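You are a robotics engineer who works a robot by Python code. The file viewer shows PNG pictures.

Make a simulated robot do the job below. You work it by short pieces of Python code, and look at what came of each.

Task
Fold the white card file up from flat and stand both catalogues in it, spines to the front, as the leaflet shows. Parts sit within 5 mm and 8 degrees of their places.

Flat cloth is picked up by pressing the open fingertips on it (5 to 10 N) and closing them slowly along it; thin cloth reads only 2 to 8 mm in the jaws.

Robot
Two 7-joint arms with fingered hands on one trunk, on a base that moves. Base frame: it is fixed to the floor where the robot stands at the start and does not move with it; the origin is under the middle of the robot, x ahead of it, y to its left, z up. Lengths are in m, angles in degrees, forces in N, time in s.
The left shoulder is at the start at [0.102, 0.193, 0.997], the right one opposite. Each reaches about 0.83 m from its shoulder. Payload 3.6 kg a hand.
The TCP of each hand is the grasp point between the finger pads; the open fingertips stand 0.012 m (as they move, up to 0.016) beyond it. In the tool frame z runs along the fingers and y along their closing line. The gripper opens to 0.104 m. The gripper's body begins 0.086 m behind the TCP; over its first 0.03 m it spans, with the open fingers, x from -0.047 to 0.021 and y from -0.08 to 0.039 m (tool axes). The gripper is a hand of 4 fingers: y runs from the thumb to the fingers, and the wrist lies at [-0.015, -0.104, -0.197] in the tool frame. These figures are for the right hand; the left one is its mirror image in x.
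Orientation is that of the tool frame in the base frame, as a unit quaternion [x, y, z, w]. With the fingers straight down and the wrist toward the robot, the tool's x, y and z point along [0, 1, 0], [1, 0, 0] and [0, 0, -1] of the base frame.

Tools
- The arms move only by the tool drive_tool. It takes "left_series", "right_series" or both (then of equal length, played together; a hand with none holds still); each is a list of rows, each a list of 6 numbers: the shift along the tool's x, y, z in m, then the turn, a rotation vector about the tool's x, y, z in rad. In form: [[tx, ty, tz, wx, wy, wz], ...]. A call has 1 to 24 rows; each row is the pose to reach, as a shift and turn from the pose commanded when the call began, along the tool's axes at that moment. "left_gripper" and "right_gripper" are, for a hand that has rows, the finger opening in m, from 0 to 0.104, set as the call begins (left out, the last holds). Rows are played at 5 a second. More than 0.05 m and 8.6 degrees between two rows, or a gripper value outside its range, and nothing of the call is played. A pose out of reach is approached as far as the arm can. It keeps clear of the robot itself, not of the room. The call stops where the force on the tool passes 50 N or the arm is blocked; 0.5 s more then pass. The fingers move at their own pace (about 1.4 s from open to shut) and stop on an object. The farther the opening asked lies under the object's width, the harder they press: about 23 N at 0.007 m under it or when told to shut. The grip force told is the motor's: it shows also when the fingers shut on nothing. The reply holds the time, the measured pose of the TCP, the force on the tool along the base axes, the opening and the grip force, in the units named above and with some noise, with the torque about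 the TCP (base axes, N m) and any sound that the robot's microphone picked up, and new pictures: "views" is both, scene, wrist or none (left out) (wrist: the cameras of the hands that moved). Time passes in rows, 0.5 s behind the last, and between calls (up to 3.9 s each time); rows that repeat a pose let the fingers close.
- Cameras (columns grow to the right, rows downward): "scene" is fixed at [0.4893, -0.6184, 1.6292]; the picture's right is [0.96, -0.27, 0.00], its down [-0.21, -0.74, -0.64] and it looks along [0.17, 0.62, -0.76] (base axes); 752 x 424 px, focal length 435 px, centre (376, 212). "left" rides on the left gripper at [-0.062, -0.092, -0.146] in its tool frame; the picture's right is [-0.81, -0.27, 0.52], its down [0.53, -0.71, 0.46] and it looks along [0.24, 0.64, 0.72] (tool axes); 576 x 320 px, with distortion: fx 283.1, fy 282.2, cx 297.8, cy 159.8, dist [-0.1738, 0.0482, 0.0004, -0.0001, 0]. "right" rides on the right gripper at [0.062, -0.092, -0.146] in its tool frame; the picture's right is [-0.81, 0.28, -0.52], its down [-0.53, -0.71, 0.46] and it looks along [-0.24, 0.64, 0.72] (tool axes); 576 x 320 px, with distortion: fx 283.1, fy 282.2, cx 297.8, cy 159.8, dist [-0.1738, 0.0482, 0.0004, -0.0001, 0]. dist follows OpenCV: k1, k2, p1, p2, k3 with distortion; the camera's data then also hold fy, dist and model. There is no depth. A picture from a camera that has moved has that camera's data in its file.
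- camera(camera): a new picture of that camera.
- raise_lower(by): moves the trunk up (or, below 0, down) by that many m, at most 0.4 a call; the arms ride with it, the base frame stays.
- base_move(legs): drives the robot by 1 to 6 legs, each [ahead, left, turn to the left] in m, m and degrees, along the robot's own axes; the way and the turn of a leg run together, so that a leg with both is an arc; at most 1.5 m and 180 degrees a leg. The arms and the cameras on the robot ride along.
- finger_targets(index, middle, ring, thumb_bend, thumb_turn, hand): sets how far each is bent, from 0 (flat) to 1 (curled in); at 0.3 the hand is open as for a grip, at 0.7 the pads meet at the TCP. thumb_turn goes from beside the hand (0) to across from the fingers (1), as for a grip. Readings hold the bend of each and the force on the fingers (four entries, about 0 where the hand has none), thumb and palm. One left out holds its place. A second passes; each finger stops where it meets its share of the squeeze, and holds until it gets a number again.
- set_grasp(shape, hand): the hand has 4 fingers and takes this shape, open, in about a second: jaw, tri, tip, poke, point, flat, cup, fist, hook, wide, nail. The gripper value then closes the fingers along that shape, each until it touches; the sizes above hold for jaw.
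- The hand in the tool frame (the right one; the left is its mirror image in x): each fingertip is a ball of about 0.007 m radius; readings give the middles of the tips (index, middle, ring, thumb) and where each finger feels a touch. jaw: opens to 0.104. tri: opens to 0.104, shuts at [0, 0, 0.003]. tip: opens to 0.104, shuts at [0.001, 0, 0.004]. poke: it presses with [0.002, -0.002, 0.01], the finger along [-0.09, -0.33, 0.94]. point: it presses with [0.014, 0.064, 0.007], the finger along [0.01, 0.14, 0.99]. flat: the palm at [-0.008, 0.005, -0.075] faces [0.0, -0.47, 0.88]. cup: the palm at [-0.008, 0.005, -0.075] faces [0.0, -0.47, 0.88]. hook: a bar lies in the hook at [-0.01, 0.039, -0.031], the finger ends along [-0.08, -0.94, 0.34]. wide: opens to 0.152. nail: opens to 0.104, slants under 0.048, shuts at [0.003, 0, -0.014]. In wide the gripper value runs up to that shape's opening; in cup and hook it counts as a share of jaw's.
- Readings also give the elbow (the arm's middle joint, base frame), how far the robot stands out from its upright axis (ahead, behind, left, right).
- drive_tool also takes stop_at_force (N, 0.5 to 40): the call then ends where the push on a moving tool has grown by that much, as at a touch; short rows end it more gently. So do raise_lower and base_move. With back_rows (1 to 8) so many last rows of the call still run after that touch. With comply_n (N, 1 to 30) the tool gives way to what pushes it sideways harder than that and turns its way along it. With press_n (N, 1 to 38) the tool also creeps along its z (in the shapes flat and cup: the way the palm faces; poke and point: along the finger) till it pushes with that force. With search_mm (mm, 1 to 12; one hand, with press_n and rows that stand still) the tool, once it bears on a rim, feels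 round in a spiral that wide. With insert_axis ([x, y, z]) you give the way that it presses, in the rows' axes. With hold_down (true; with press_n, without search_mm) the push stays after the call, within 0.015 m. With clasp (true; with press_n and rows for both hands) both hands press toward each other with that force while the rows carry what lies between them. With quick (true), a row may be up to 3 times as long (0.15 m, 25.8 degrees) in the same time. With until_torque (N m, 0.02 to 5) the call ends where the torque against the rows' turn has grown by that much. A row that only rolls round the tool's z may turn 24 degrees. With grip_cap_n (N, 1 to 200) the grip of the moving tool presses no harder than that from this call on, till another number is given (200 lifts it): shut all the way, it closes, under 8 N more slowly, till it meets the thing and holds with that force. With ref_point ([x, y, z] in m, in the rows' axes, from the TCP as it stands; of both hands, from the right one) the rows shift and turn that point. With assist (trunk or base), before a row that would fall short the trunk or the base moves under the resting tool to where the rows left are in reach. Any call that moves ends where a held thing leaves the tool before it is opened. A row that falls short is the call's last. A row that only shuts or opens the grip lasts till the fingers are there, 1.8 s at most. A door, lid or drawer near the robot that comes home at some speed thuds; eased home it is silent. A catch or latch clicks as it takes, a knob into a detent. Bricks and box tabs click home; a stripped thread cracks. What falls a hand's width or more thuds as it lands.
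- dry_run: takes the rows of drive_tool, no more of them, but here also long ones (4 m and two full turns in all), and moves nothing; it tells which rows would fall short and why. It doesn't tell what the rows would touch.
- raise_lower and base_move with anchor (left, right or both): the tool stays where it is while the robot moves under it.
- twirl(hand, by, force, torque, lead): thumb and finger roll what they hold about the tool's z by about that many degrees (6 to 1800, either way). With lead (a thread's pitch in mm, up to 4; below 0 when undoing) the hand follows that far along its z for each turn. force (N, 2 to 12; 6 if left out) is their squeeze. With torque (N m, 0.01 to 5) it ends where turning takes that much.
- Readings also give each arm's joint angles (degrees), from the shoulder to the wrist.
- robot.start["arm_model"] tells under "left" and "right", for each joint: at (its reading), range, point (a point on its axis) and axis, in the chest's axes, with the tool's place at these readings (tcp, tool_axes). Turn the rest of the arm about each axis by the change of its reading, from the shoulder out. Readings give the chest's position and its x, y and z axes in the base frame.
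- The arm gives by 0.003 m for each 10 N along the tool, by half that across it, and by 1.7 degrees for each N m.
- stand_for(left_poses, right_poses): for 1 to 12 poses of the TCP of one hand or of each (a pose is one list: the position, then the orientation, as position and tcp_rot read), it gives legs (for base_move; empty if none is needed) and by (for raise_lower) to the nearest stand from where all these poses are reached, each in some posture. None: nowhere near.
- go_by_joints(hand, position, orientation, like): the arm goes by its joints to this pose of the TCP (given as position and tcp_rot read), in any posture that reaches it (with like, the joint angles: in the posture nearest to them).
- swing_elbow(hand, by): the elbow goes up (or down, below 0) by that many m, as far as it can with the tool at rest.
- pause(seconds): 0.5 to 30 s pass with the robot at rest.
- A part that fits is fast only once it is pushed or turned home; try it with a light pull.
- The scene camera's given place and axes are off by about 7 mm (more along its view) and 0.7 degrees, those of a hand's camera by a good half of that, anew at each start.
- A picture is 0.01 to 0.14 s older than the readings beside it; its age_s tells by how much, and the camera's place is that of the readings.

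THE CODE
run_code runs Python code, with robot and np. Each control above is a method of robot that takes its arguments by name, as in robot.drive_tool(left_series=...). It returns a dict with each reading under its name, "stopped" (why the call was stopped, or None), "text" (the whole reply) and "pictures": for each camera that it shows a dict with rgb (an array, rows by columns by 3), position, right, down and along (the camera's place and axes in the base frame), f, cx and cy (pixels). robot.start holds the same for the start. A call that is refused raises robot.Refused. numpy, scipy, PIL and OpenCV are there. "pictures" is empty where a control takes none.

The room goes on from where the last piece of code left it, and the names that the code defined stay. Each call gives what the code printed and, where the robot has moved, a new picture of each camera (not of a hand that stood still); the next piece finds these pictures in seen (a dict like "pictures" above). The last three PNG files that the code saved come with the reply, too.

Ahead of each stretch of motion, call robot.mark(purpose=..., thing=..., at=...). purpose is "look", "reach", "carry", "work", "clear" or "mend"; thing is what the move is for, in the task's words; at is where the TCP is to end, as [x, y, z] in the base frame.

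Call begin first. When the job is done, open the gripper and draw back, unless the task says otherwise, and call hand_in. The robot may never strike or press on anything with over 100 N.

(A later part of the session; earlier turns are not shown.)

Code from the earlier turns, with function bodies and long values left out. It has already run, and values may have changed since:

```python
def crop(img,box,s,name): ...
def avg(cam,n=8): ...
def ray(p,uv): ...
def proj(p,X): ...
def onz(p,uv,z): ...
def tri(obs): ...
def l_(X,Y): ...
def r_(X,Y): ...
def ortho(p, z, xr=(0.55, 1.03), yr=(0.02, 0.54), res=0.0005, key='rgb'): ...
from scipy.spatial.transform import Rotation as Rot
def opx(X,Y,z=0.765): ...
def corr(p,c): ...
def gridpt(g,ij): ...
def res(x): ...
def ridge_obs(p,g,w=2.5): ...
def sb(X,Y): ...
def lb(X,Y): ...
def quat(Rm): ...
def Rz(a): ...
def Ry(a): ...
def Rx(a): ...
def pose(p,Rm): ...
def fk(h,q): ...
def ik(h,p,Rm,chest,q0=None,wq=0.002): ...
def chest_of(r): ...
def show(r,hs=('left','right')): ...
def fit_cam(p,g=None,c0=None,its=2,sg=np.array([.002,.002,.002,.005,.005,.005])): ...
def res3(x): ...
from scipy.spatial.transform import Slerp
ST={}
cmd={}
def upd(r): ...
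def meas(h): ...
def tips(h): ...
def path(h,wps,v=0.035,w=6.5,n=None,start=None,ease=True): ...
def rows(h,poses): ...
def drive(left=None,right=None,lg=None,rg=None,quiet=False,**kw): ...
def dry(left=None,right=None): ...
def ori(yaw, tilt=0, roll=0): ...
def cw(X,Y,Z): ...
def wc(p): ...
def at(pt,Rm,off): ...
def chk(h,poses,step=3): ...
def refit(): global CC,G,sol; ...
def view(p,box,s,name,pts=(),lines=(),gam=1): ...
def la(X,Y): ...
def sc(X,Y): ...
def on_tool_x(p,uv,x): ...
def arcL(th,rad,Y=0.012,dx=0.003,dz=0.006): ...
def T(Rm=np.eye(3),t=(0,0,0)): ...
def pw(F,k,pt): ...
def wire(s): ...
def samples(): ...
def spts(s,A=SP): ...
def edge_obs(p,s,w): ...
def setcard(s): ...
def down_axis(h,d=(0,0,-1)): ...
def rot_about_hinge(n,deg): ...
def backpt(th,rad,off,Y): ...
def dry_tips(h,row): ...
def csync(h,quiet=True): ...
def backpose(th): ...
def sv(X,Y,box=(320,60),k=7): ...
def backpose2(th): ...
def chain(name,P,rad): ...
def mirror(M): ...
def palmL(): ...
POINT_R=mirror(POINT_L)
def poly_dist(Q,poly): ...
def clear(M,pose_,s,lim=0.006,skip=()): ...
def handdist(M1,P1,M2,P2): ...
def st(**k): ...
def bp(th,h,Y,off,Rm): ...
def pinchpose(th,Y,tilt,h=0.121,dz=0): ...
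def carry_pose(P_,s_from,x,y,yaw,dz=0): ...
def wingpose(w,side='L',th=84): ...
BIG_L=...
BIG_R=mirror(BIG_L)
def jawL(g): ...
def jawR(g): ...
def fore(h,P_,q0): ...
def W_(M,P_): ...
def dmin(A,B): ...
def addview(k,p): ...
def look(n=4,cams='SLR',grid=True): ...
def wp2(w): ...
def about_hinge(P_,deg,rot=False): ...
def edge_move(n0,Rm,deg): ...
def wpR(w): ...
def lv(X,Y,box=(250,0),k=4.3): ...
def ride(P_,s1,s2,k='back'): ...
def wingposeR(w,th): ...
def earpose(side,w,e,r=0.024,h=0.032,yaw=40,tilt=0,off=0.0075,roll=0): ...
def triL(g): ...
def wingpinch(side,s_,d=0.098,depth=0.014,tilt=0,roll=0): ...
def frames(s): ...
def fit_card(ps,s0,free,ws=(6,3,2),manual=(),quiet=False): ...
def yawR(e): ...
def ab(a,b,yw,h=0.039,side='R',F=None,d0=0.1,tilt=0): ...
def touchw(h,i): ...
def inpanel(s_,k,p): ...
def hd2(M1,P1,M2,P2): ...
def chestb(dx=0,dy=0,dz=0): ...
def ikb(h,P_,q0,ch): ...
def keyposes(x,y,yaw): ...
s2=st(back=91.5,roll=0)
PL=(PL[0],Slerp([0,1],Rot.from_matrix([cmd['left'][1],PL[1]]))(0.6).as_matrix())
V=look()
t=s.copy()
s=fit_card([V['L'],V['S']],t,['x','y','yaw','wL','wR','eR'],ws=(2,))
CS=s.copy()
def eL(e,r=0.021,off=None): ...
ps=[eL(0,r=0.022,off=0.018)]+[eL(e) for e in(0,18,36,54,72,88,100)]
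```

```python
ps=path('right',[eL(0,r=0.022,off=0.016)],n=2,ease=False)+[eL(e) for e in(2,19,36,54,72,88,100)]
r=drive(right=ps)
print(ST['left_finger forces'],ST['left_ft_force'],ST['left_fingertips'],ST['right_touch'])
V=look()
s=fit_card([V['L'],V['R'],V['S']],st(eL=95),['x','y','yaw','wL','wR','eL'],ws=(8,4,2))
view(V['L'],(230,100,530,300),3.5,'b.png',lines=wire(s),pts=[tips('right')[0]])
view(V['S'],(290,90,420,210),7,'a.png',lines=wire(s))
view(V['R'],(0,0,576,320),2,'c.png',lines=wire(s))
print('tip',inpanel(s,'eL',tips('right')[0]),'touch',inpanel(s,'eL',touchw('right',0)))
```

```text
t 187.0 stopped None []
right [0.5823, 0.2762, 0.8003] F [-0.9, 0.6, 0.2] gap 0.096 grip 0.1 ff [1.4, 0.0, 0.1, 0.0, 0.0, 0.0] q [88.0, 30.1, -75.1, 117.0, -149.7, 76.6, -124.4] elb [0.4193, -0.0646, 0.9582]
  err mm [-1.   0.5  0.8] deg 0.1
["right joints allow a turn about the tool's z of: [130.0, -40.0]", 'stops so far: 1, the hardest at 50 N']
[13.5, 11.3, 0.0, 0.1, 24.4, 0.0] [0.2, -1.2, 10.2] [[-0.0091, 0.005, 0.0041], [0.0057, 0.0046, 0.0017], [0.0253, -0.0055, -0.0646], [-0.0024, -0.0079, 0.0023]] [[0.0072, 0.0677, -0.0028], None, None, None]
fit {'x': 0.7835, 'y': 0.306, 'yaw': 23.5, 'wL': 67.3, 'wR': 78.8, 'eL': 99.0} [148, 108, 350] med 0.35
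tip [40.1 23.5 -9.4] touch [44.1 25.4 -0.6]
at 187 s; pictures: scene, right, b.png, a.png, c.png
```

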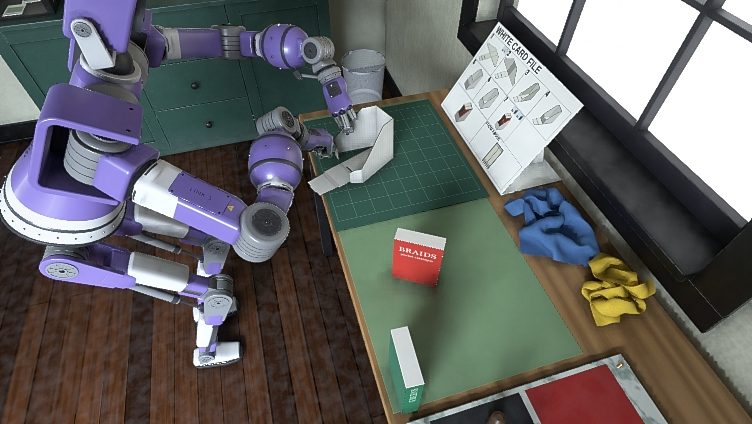

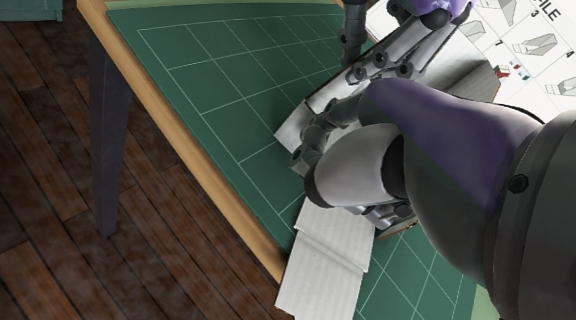

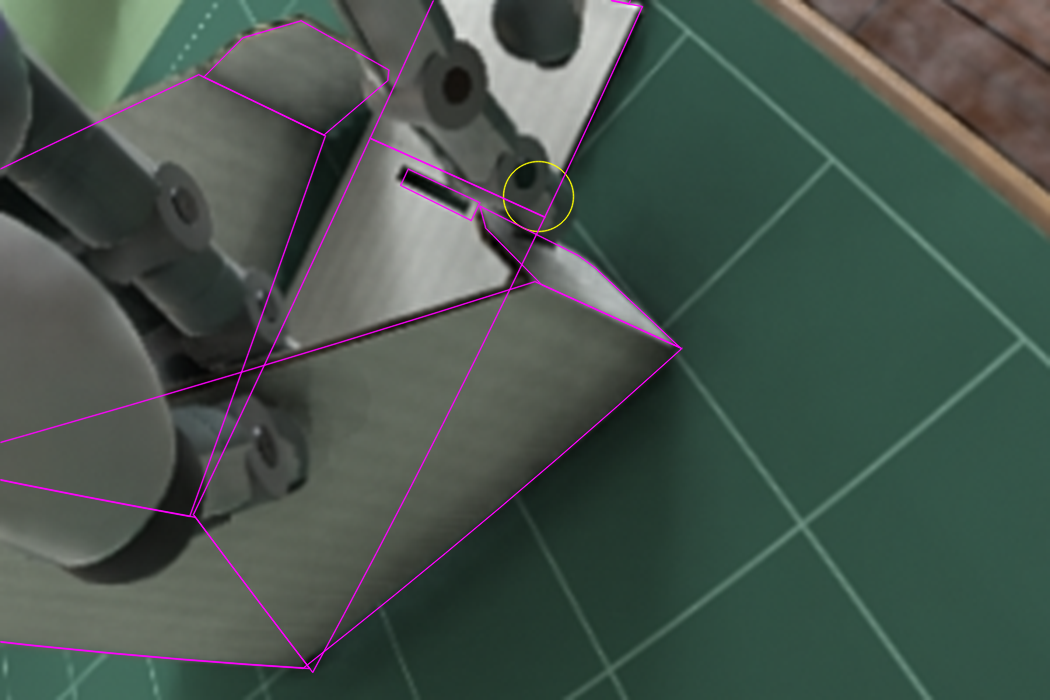

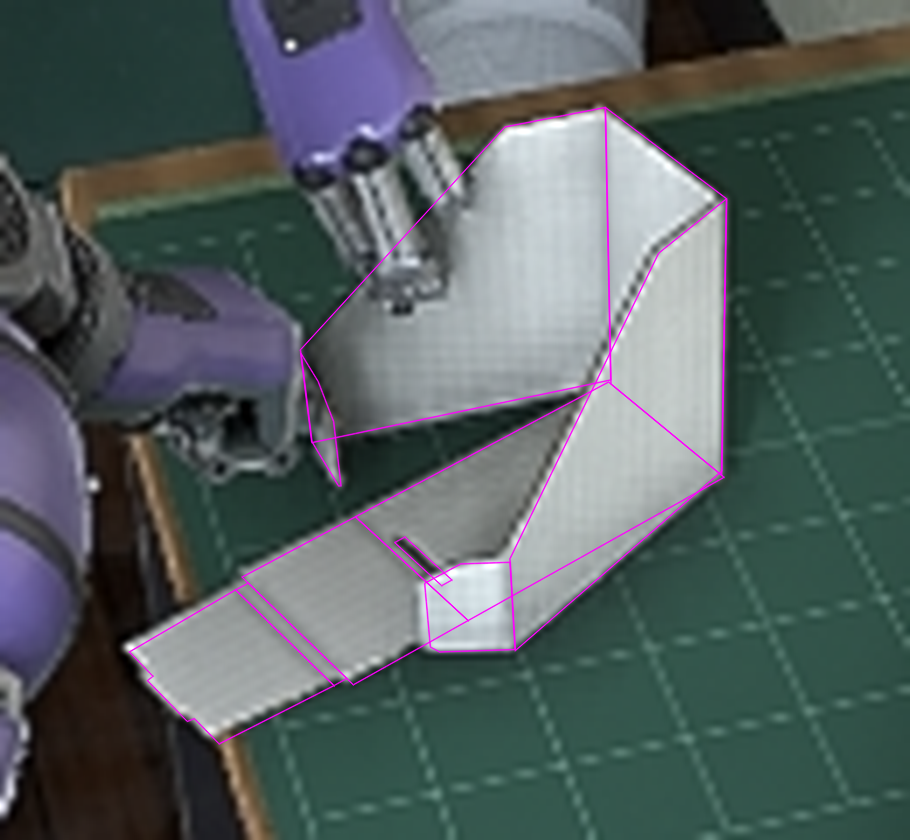

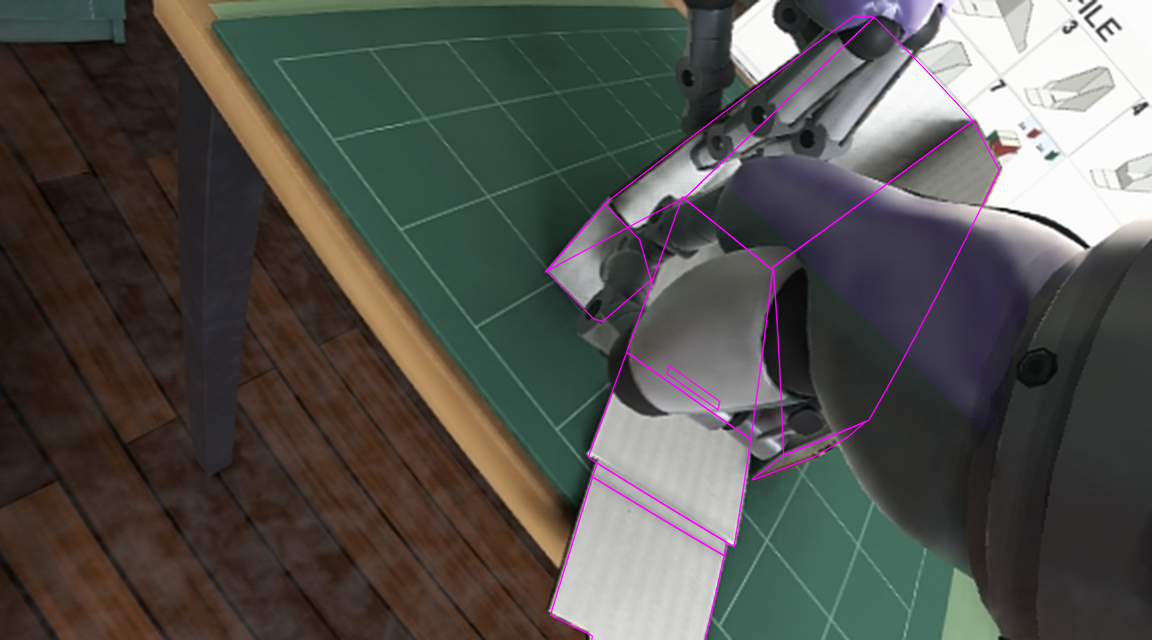

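```python
CS=s.copy(); setcard(CS)
ps=[eL(e,r=0.021,off=0.008) for e in(112,124,134,141)]
print(hd2(triL(0),cmd['left'],POINT_R,ps[-1]))
r=drive(right=ps)
print(ST['left_finger forces'],ST['left_ft_force'],ST['right_touch'])
V=look()
s=fit_card([V['L'],V['R'],V['S']],st(eL=138),['x','y','yaw','wL','wR','eL'],ws=(6,3,2))
view(V['L'],(230,100,530,300),3.5,'b.png',lines=wire(s),pts=[tips('right')[0]])
view(V['S'],(290,90,420,210),7,'a.png',lines=wire(s))
print('tip',inpanel(s,'eL',tips('right')[0]),'touch',inpanel(s,'eL',touchw('right',0)))
```

```text
(21, 'idx1', 'mid0')
t 188.3 stopped None []
right [0.6011, 0.2725, 0.798] F [-1.8, -0.8, -0.4] gap 0.096 grip 0.1 ff [1.6, 0.0, 0.1, 0.0, 0.0, 0.1] q [89.0, 31.9, -75.1, 113.5, -146.7, 68.8, -131.4] elb [0.4151, -0.074, 0.9653]
  err mm [-0.4 -0.3  0.1] deg 0.2
["right joints allow a turn about the tool's z of: [130.0, -30.0]", 'stops so far: 1, the hardest at 50 N']
[12.3, 12.0, 0.0, 0.0, 24.9, 0.0] [-0.3, 0.5, 11.1] [[0.0188, 0.0689, -0.0039], None, None, None]
fit {'x': 0.7833, 'y': 0.3061, 'yaw': 23.5, 'wL': 67.4, 'wR': 78.8, 'eL': 146.3} [139, 109, 342] med 0.3
tip [ 41.5  20.2 -11.1] touch [44.4 18.9 -3.5]
at 188 s; pictures: scene, right, b.png, a.png
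```

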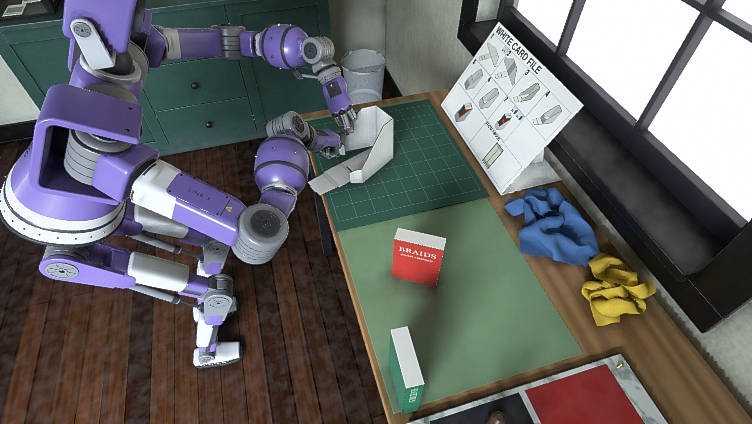

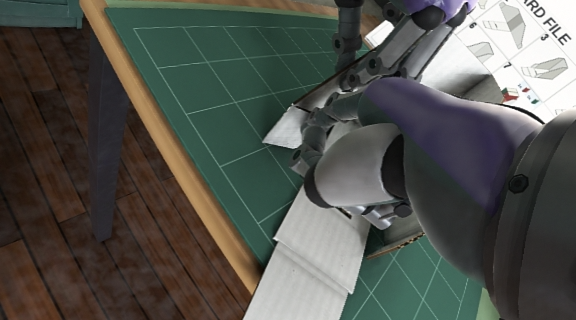

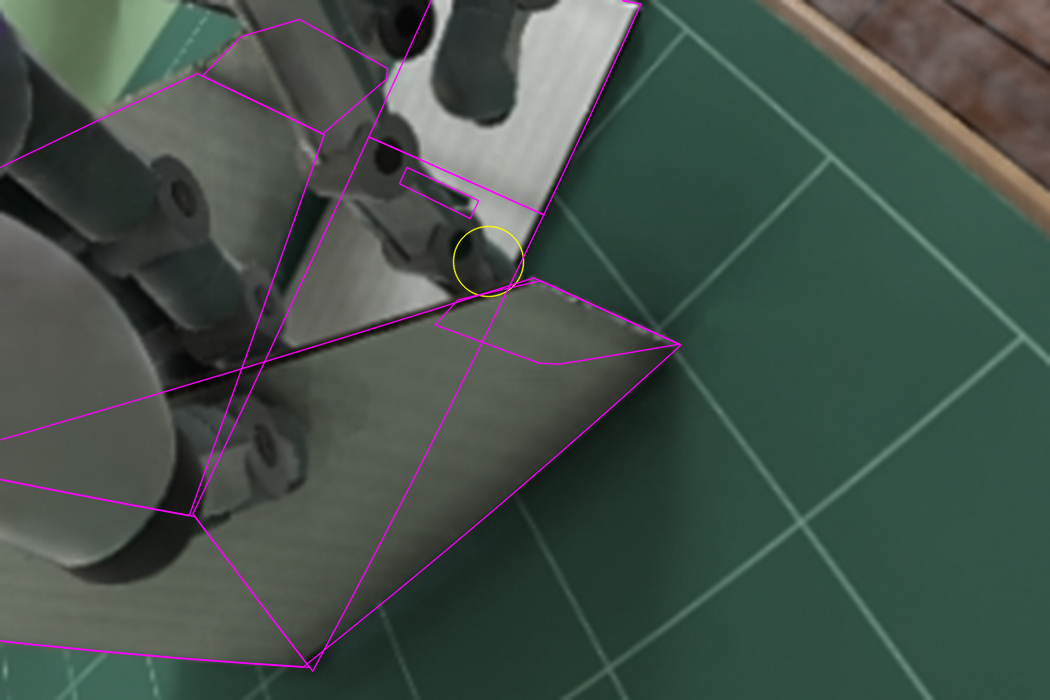

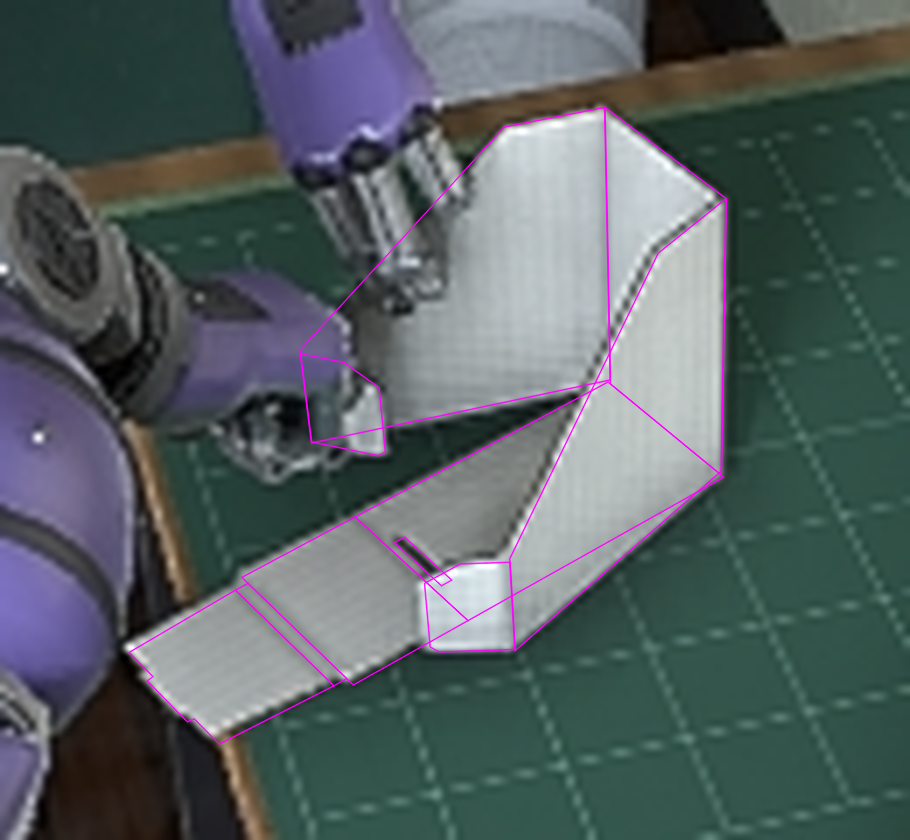

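```python
CS=s.copy(); setcard(CS)
ps=[eL(e,r=0.021,off=0.008) for e in(130,113,95,78)]+[eL(62,r=0.021,off=0.011),eL(45,r=0.02,off=0.014)]
robot.mark(purpose='clear',thing='left ear of the white card file',at=[float(v) for v in ps[-1][0]])
r=drive(right=ps)
V=look()
for e0 in(68,82):
    s=fit_card([V['L'],V['R'],V['S']],st(eL=e0),['x','y','yaw','wL','wR','eL','eR'],ws=(6,3,2))
view(V['L'],(230,100,530,300),3.5,'b.png',lines=wire(s),pts=[tips('right')[0]])
view(V['S'],(290,90,420,210),7,'a.png',lines=wire(s))
view(V['R'],(0,0,576,320),2,'c.png',lines=wire(s))
```

```text
t 190.2 stopped None []
right [0.5559, 0.3017, 0.8029] F [0.7, 0.8, -0.9] gap 0.0 grip 0.1 ff [0.0, 0.0, 0.0, 0.1, 0.0, 0.1] q [87.6, 22.4, -76.2, 118.3, -153.1, 90.4, -112.8] elb [0.43, -0.0255, 0.9462]
  err mm [0.1 1.5 0.6] deg 0.5
["right joints allow a turn about the tool's z of: [120.0, -50.0]", 'stops so far: 1, the hardest at 50 N']
fit {'x': 0.7836, 'y': 0.3058, 'yaw': 23.5, 'wL': 67.9, 'wR': 78.9, 'eL': 73.6, 'eR': 46.1} [132, 87, 372] med 0.33
fit {'x': 0.7837, 'y': 0.3058, 'yaw': 23.5, 'wL': 67.7, 'wR': 78.9, 'eL': 74.0, 'eR': 46.1} [130, 88, 374] med 0.33
at 190 s; pictures: scene, right, b.png, a.png, c.png
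```

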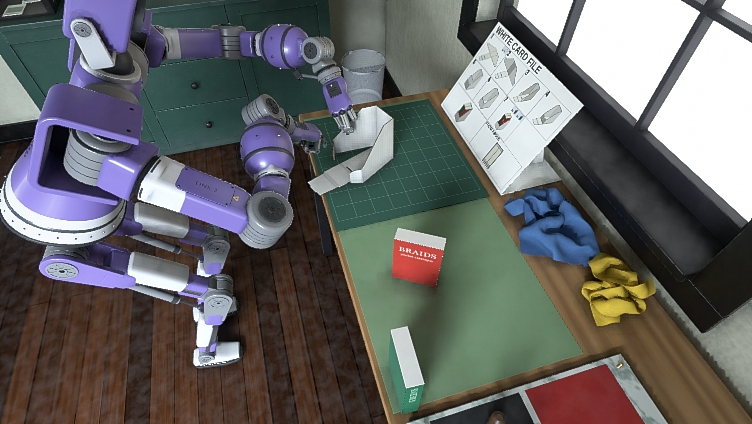

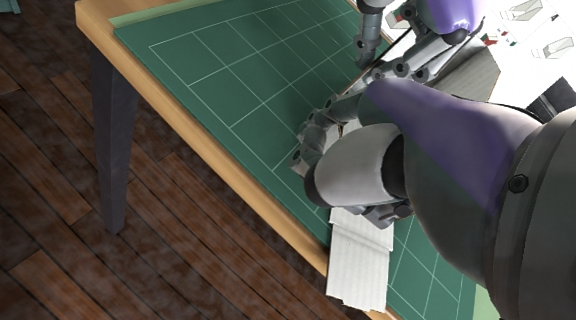

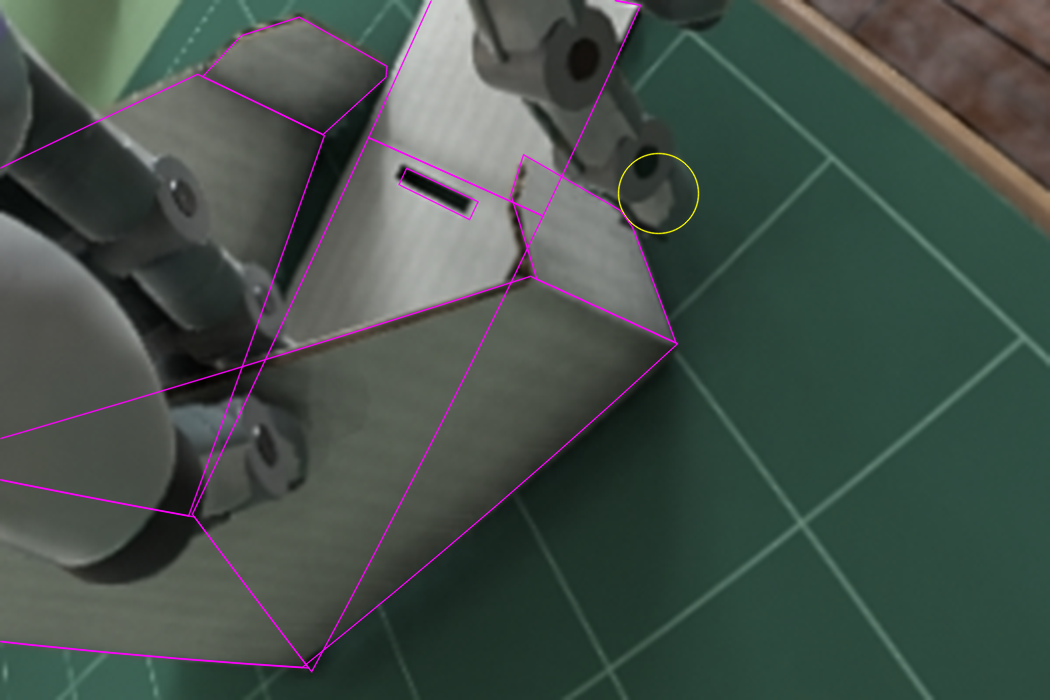

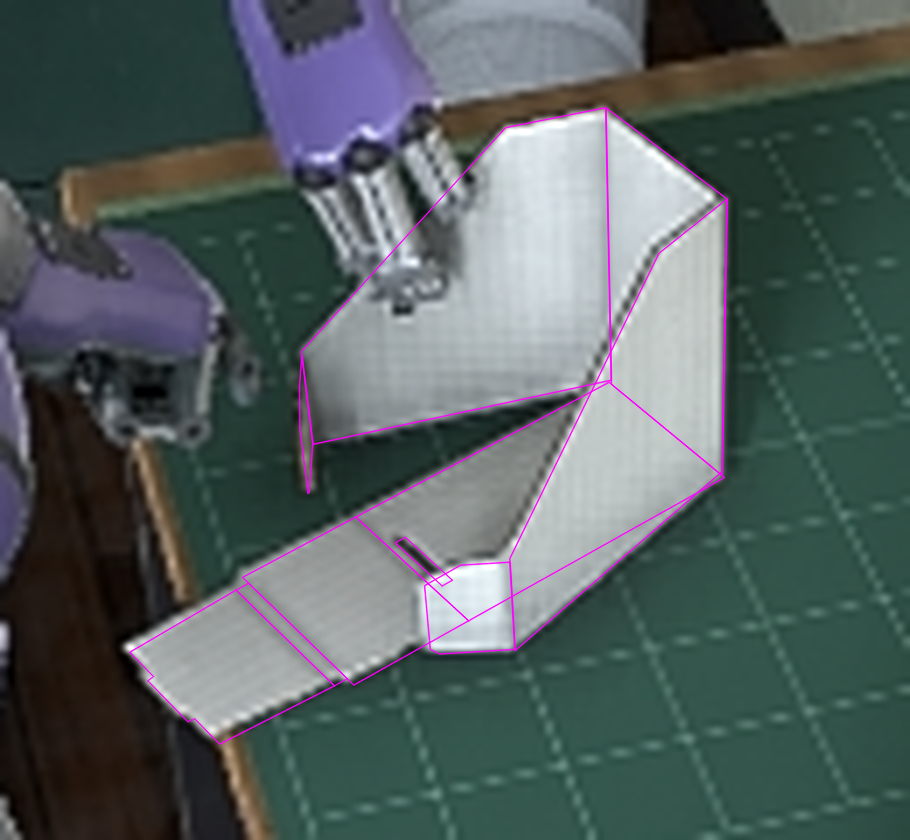

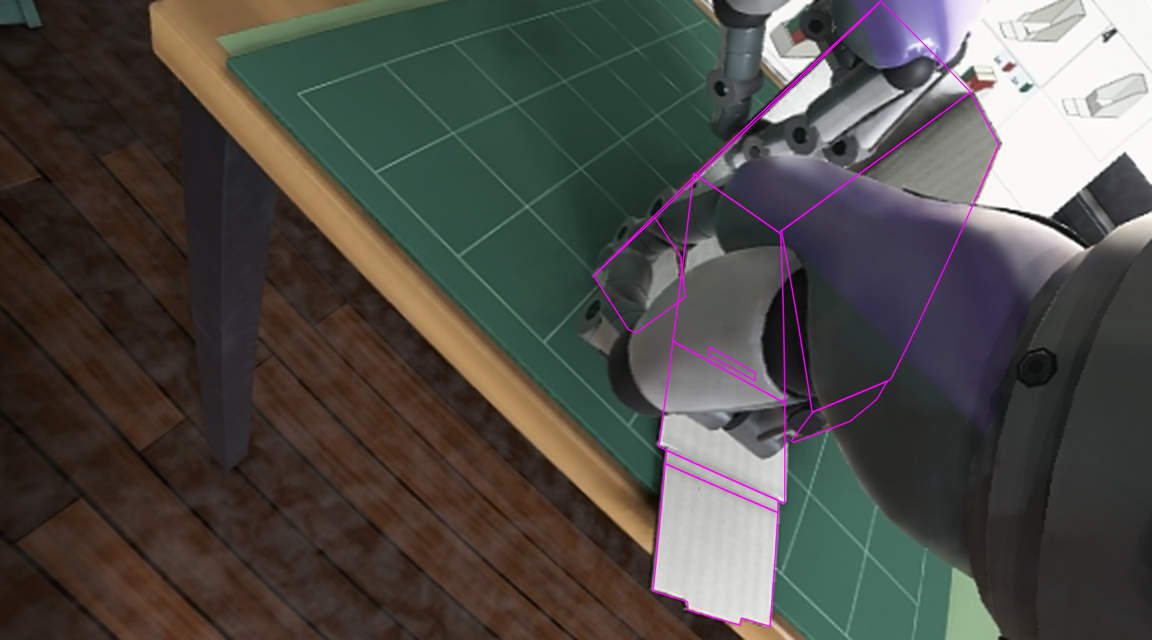

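```python
CS=s.copy(); setcard(CS); S_held=s.copy(); sp=st(back=83)
csync('left',False)
P0=cmd['left']; P1=(P0[0]+[0,0,0.0035],P0[1])
def backpinch(s_,Y=0.0,h=0.130,tilt=None,dyaw=-3):
    F=frames(s_); tl=(90-s_[3])-4 if tilt is None else tilt
    return at(pw(F,'back',(h,Y,0)),ori(s_[2]+dyaw,tl),[0,-0.002,0.003])
PB=backpinch(sp); PH=(PB[0]+[0.002,0,0.040],PB[1])
up=(P1[0]+np.array([0.004,0.002,0.062]),P1[1])
mid=(np.array([0.735,0.335,0.945]),ori(-40,0,8))
pl=[(P0[0]+[0,0,0.002],P0[1]),P1,P1]+path('left',[(P1[0]+[0.002,0,0.02],P1[1]),up],n=3,start=P1,ease=False)+path('left',[mid,PH],n=17,start=up)
for i,p in enumerate(pl): print(i,np.round(p[0],3),clear(triL(0.036),p,S_held,0.007),clear(triL(0.036),p,sp,0.007),hd2(BIG_L,p,BIG_R,cmd['right']))
chk('left',pl+[PB],4); dry(left=pl+[PB])
print(clear(POINT_R,cmd['right'],sp,0.015))
st_=[np.degrees(Rot.from_matrix(a[1].T@b[1]).magnitude()) for a,b in zip(pl[:-1],pl[1:])]; print(max(st_))
```

```text
left cmd-meas mm [-0.4  1.7 -6.7] deg [ 0.12  0.37 -0.03]
0 [0.683 0.336 0.842] {'ring2-wL': -4.3, 'ring1-wL': -2.0} {'ring2-wL': 1.5, 'ring1-wL': 5.4} (115, 'cam', 'cam')
1 [0.683 0.336 0.843] {'ring2-wL': -3.3, 'ring1-wL': -1.3} {'ring2-wL': 2.5, 'ring1-wL': 6.1} (115, 'cam', 'cam')
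2 [0.683 0.336 0.843] {'ring2-wL': -3.3, 'ring1-wL': -1.3} {'ring2-wL': 2.5, 'ring1-wL': 6.1} (115, 'cam', 'cam')
3 [0.685 0.336 0.864] {} {} (118, 'cam', 'cam')
4 [0.686 0.337 0.885] {} {} (123, 'cam', 'cam')
5 [0.687 0.338 0.905] {} {} (130, 'cam', 'cam')
6 [0.691 0.338 0.911] {} {} (126, 'cam', 'cam')
7 [0.695 0.338 0.917] {} {} (121, 'cam', 'wrist')
8 [0.701 0.338 0.923] {} {} (113, 'cam', 'wrist')
9 [0.706 0.338 0.93 ] {} {} (104, 'cam', 'wrist')
10 [0.713 0.337 0.935] {} {} (98, 'cam', 'wrist')
11 [0.719 0.337 0.94 ] {} {} (94, 'cam', 'wrist')
12 [0.727 0.336 0.944] {} {} (93, 'cam', 'wrist')
13 [0.734 0.335 0.945] {} {} (97, 'cam', 'wrist')
14 [0.742 0.334 0.945] {} {} (100, 'cam', 'wrist')
15 [0.75  0.332 0.945] {} {} (108, 'cam', 'wrist')
16 [0.758 0.33  0.945] {} {} (118, 'cam', 'wrist')
17 [0.766 0.327 0.944] {} {} (132, 'cam', 'wrist')
18 [0.774 0.324 0.943] {} {} (146, 'wrist', 'wrist')
19 [0.782 0.321 0.942] {} {} (149, 'wrist', 'wrist')
20 [0.789 0.318 0.941] {} {} (154, 'wrist', 'wrist')
21 [0.796 0.315 0.939] {} {} (159, 'wrist', 'wrist')
22 [0.802 0.313 0.937] {} {} (165, 'wrist', 'wrist')
left 0 [0.683 0.336 0.842] [ 91.  40. -59.  90.  90. -59. -63.] 0.0 elb [0.4  0.63 0.99] wr [0.64 0.46 1.02]
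left 4 [0.686 0.337 0.885] [ 95.  40. -58.  90.  92. -63. -60.] 0.0 elb [0.41 0.63 1.01] wr [0.64 0.46 1.06]
left 8 [0.701 0.338 0.923] [101.  39. -59.  93.  83. -64. -36.] 0.0 elb [0.42 0.63 1.03] wr [0.63 0.45 1.11]
left 12 [0.727 0.336 0.944] [106.  33. -62.  90.  66. -71.  -1.] 0.0 elb [0.45 0.6  1.05] wr [0.64 0.41 1.14]
left 16 [0.758 0.33  0.945] [109.  25. -64.  82.  51. -80.  31.] 0.0 elb [0.47 0.56 1.06] wr [0.66 0.36 1.14]
left 20 [0.789 0.318 0.941] [112.  14. -65.  67.  42. -87.  54.] 0.0 elb [0.48 0.5  1.07] wr [0.69 0.31 1.14]
left 23 [0.8   0.313 0.897] [110.   9. -67.  58.  38. -86.  63.] 0.0 elb [0.49 0.47 1.06] wr [0.71 0.29 1.1 ]
every row is in reach
left fingertips at the last pose, as now bent (base frame): [[0.808, 0.306, 0.893], [0.803, 0.321, 0.895], [0.79, 0.336, 0.962], [0.794, 0.309, 0.895]]
{}
7.974863077063056
at 190 s; pictures: scene
```

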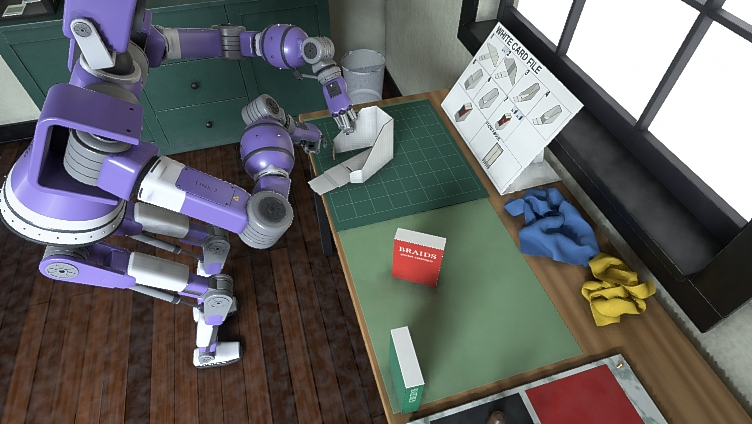

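```python
P1=(P0[0]+[0,-0.001,0.0065],P0[1])
pl=[(P0[0]+[0,0,0.004],P0[1]),P1,P1]+path('left',[(P1[0]+[0.002,0,0.02],P1[1]),up],n=3,start=P1,ease=False)+path('left',[mid,PH],n=17,start=up)
robot.mark(purpose='reach',thing='back of the white card file',at=[float(v) for v in PB[0]])
r=drive(left=pl,lg=0.036)
V=look()
s=fit_card([V['L'],V['R'],V['S']],sp,['x','y','yaw','back','wL','wR','eL','eR'],ws=(12,6,3,2))
view(V['S'],(290,90,420,210),7,'a.png',lines=wire(s))
view(V['L'],(0,0,576,320),2,'b.png',lines=wire(s))
view(V['R'],(0,0,576,320),2,'c.png',lines=wire(s))
```

```text
t 195.4 stopped None []
left [0.8031, 0.3143, 0.9369] F [0.2, 0.2, -0.9] gap 0.0342 grip 0.0 ff [0.0, 0.1, 0.1, 0.0, 0.0, 0.0] q [113.7, 8.3, -65.2, 56.8, 39.4, -88.5, 60.8] elb [0.4868, 0.4715, 1.0749]
  err mm [ 0.9  1.5 -0.3] deg 0.3
["left joints allow a turn about the tool's z of: [80.0, -30.0]", 'stops so far: 1, the hardest at 50 N']
fit {'x': 0.7842, 'y': 0.3041, 'yaw': 22.9, 'back': 82.2, 'wL': 67.5, 'wR': 79.1, 'eL': 78.1, 'eR': 42.6} [23, 76, 411] med 0.28
at 195 s; pictures: scene, left, a.png, b.png, c.png
```

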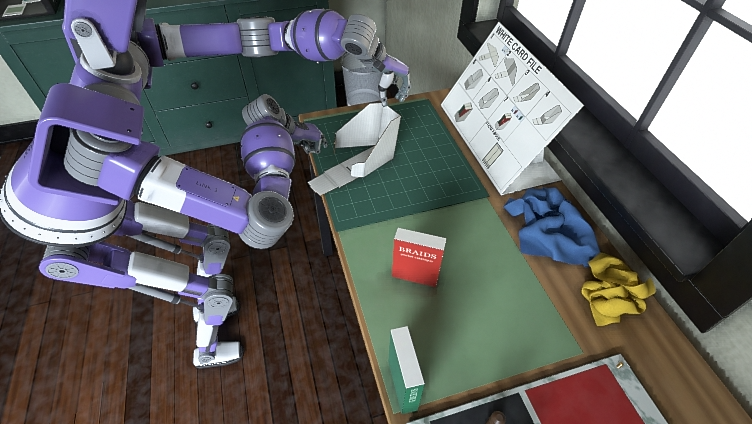

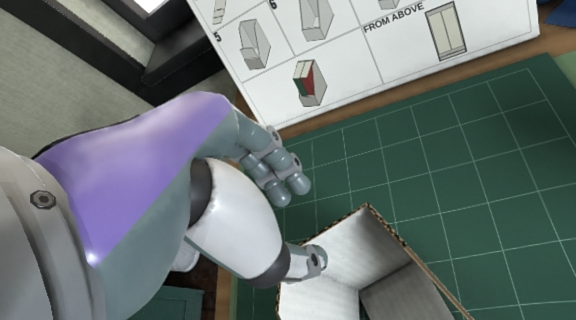

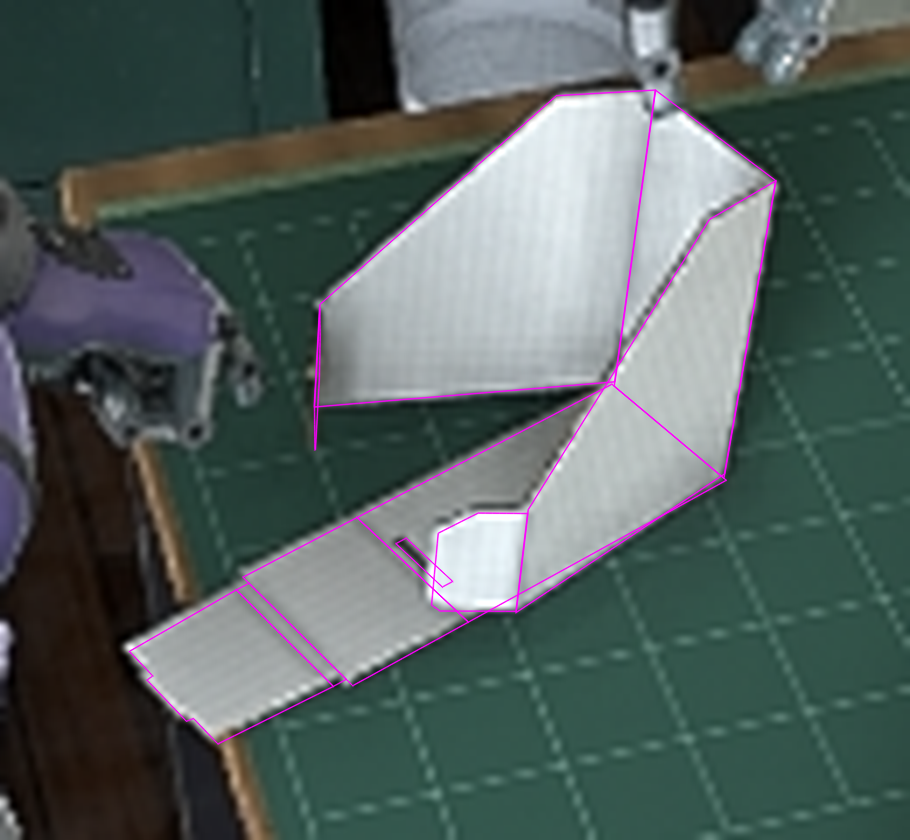

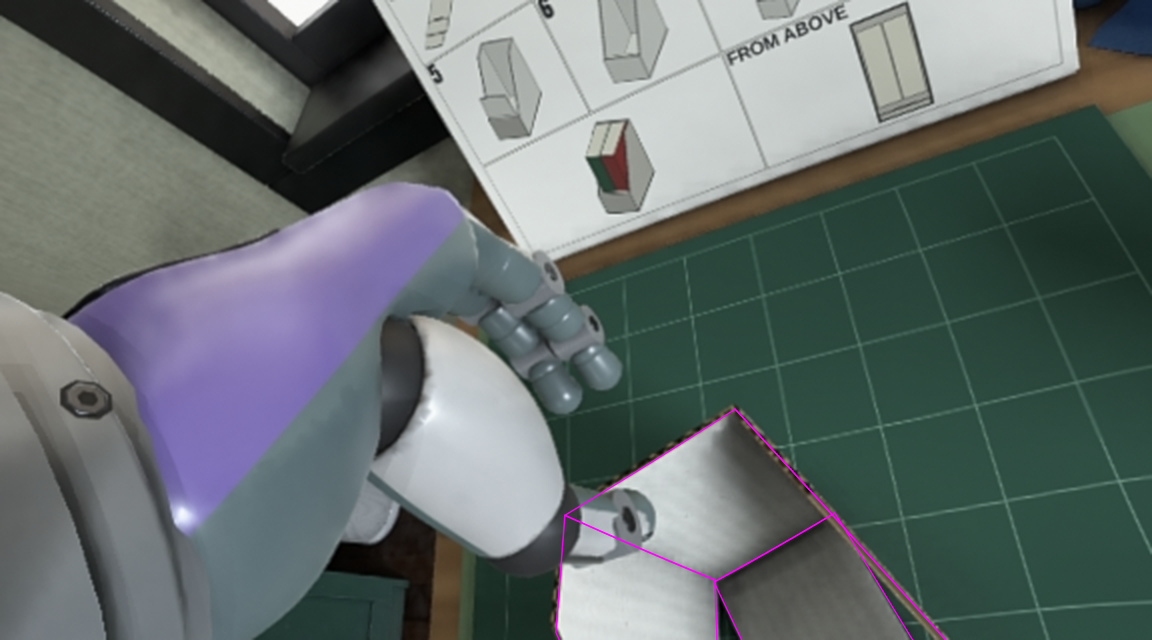

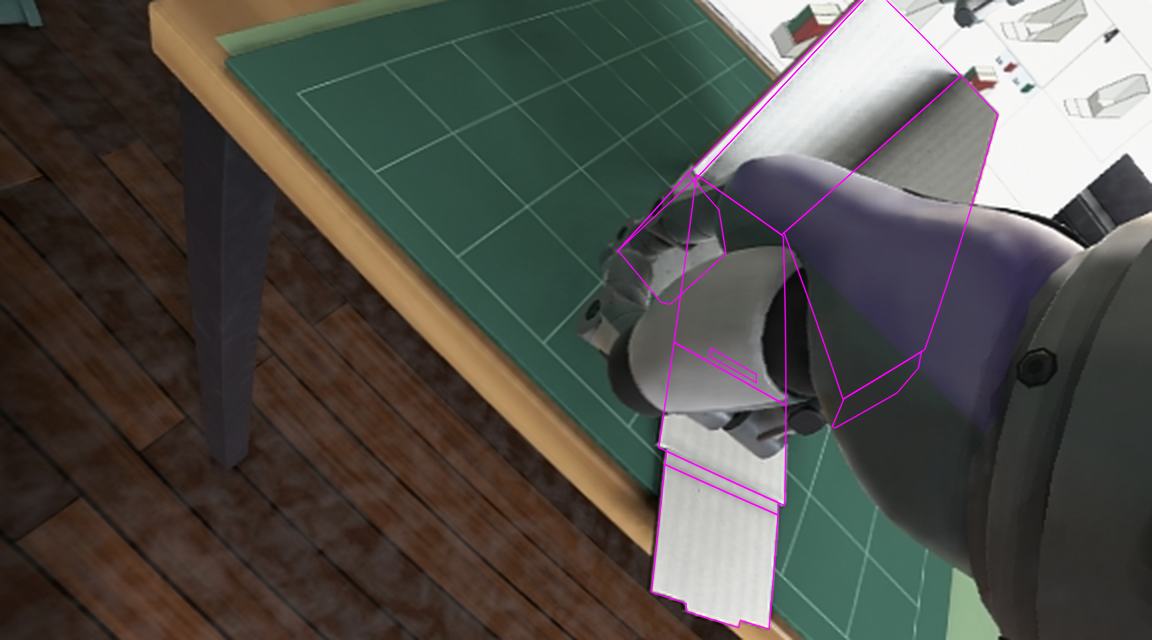

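```python
s[6]=74.5; s[7]=46
CS=s.copy(); setcard(CS)
PB=backpinch(CS,Y=0.0,h=0.129); print(clear(triL(0),PB,CS,0.008))
r=drive(left=path('left',[PB],n=4),lg=0.022,quiet=True)
r=drive(left=[PB]*4,lg=0.0)
print(ST['left_fingertips'])
V=look()
s=fit_card([V['L'],V['R'],V['S']],CS,['x','y','yaw','back','wL','wR'],ws=(8,4,2))
view(V['S'],(290,90,420,210),7,'a.png',lines=wire(s))
print([inpanel(s,'back',q) for q in tips('left')])
for u in[(533,510),(645,548),(400,262),(300,175)]:
    print(np.round(onz(V['R'],np.array(u)/2,0.760),4))
```

```text
{'th2-back': -2.9, 'idx2-back': 0.7, 'mid2-back': 1.6}
t 198.6 stopped None []
left [0.8046, 0.311, 0.8954] F [0.0, -0.6, 0.7] gap 0.0 grip 23.4 ff [15.7, 13.5, 0.0, 0.0, 23.0, 0.0] q [111.0, 8.0, -68.4, 55.3, 39.4, -84.2, 62.5] elb [0.4859, 0.4698, 1.0625]
  err mm [ 2.3 -0.6 -0.6] deg 0.5
["left joints allow a turn about the tool's z of: [80.0, -30.0]", 'stops so far: 1, the hardest at 50 N']
[[-0.0026, 0.0032, 0.0042], [0.0069, 0.0035, 0.0032], [0.0257, -0.0066, -0.0628], [0.0006, -0.0084, 0.0027]]
fit {'x': 0.7791, 'y': 0.3071, 'yaw': 16.0, 'back': 77.5, 'wL': 68.6, 'wR': 75.8} [147, 74, 398] med 0.45
[array([129. ,  -5.6,  -0.8]), array([129.9,   3.9,  -0.3]), array([193.2,  22. ,  21.5]), array([128.6,  -3.3,  11.1])]
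[[0.5355 0.2899 0.76  ]]
[[0.5568 0.2444 0.76  ]]
[[0.5689 0.3932 0.76  ]]
[[0.5623 0.4464 0.76  ]]
at 199 s; pictures: scene, left, a.png
```

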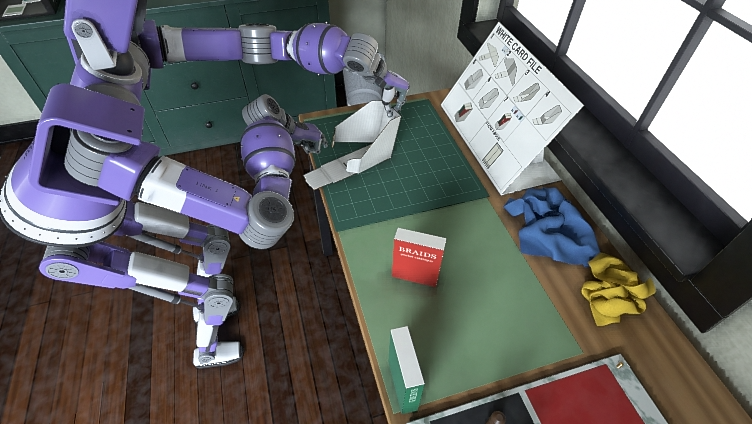

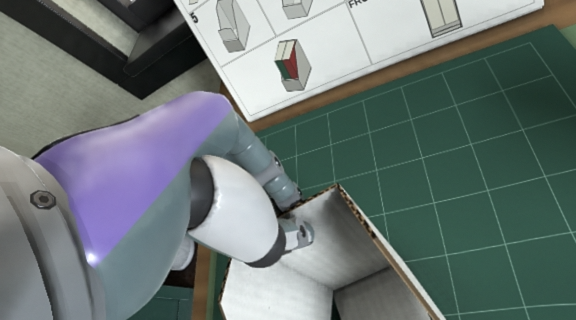

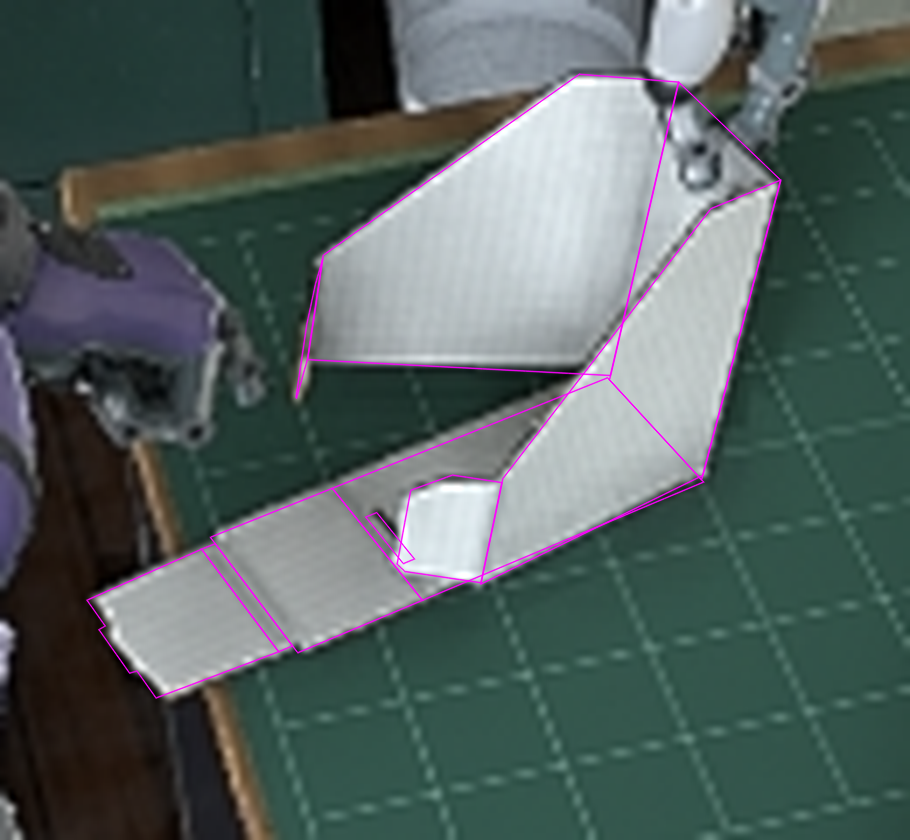

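```python
t=s.copy(); t[11]=3
s=fit_card([V['L'],V['R'],V['S']],t,['x','y','yaw','back','wL','wR','roll','dz','pitch'],ws=(8,4,2))
print([inpanel(s,'back',q) for q in tips('left')])
edge=[[np.array([0.568-0.0223*(y-0.28),y,0.760]) for y in(0.0,0.1,0.2,0.3,0.4,0.5)]]
view(V['S'],(290,90,420,210),7,'a.png',lines=wire(s)+edge)
view(V['L'],(0,0,576,320),2,'b.png',lines=wire(s))
view(V['R'],(0,0,576,320),2,'c.png',lines=wire(s)+edge)
```

```text
fit {'x': 0.7812, 'y': 0.3097, 'yaw': 17.4, 'back': 80.5, 'wL': 67.3, 'wR': 78.6, 'roll': 2.0, 'dz': 0.0004, 'pitch': 0.4} [148, 91, 402] med 0.15
[array([126.8,  -4. ,  -4.1]), array([127.4,   5.6,  -3.9]), array([191.1,  26.1,  14.4]), array([126.8,  -1.2,   7.7])]
at 199 s; pictures: a.png, b.png, c.png
```

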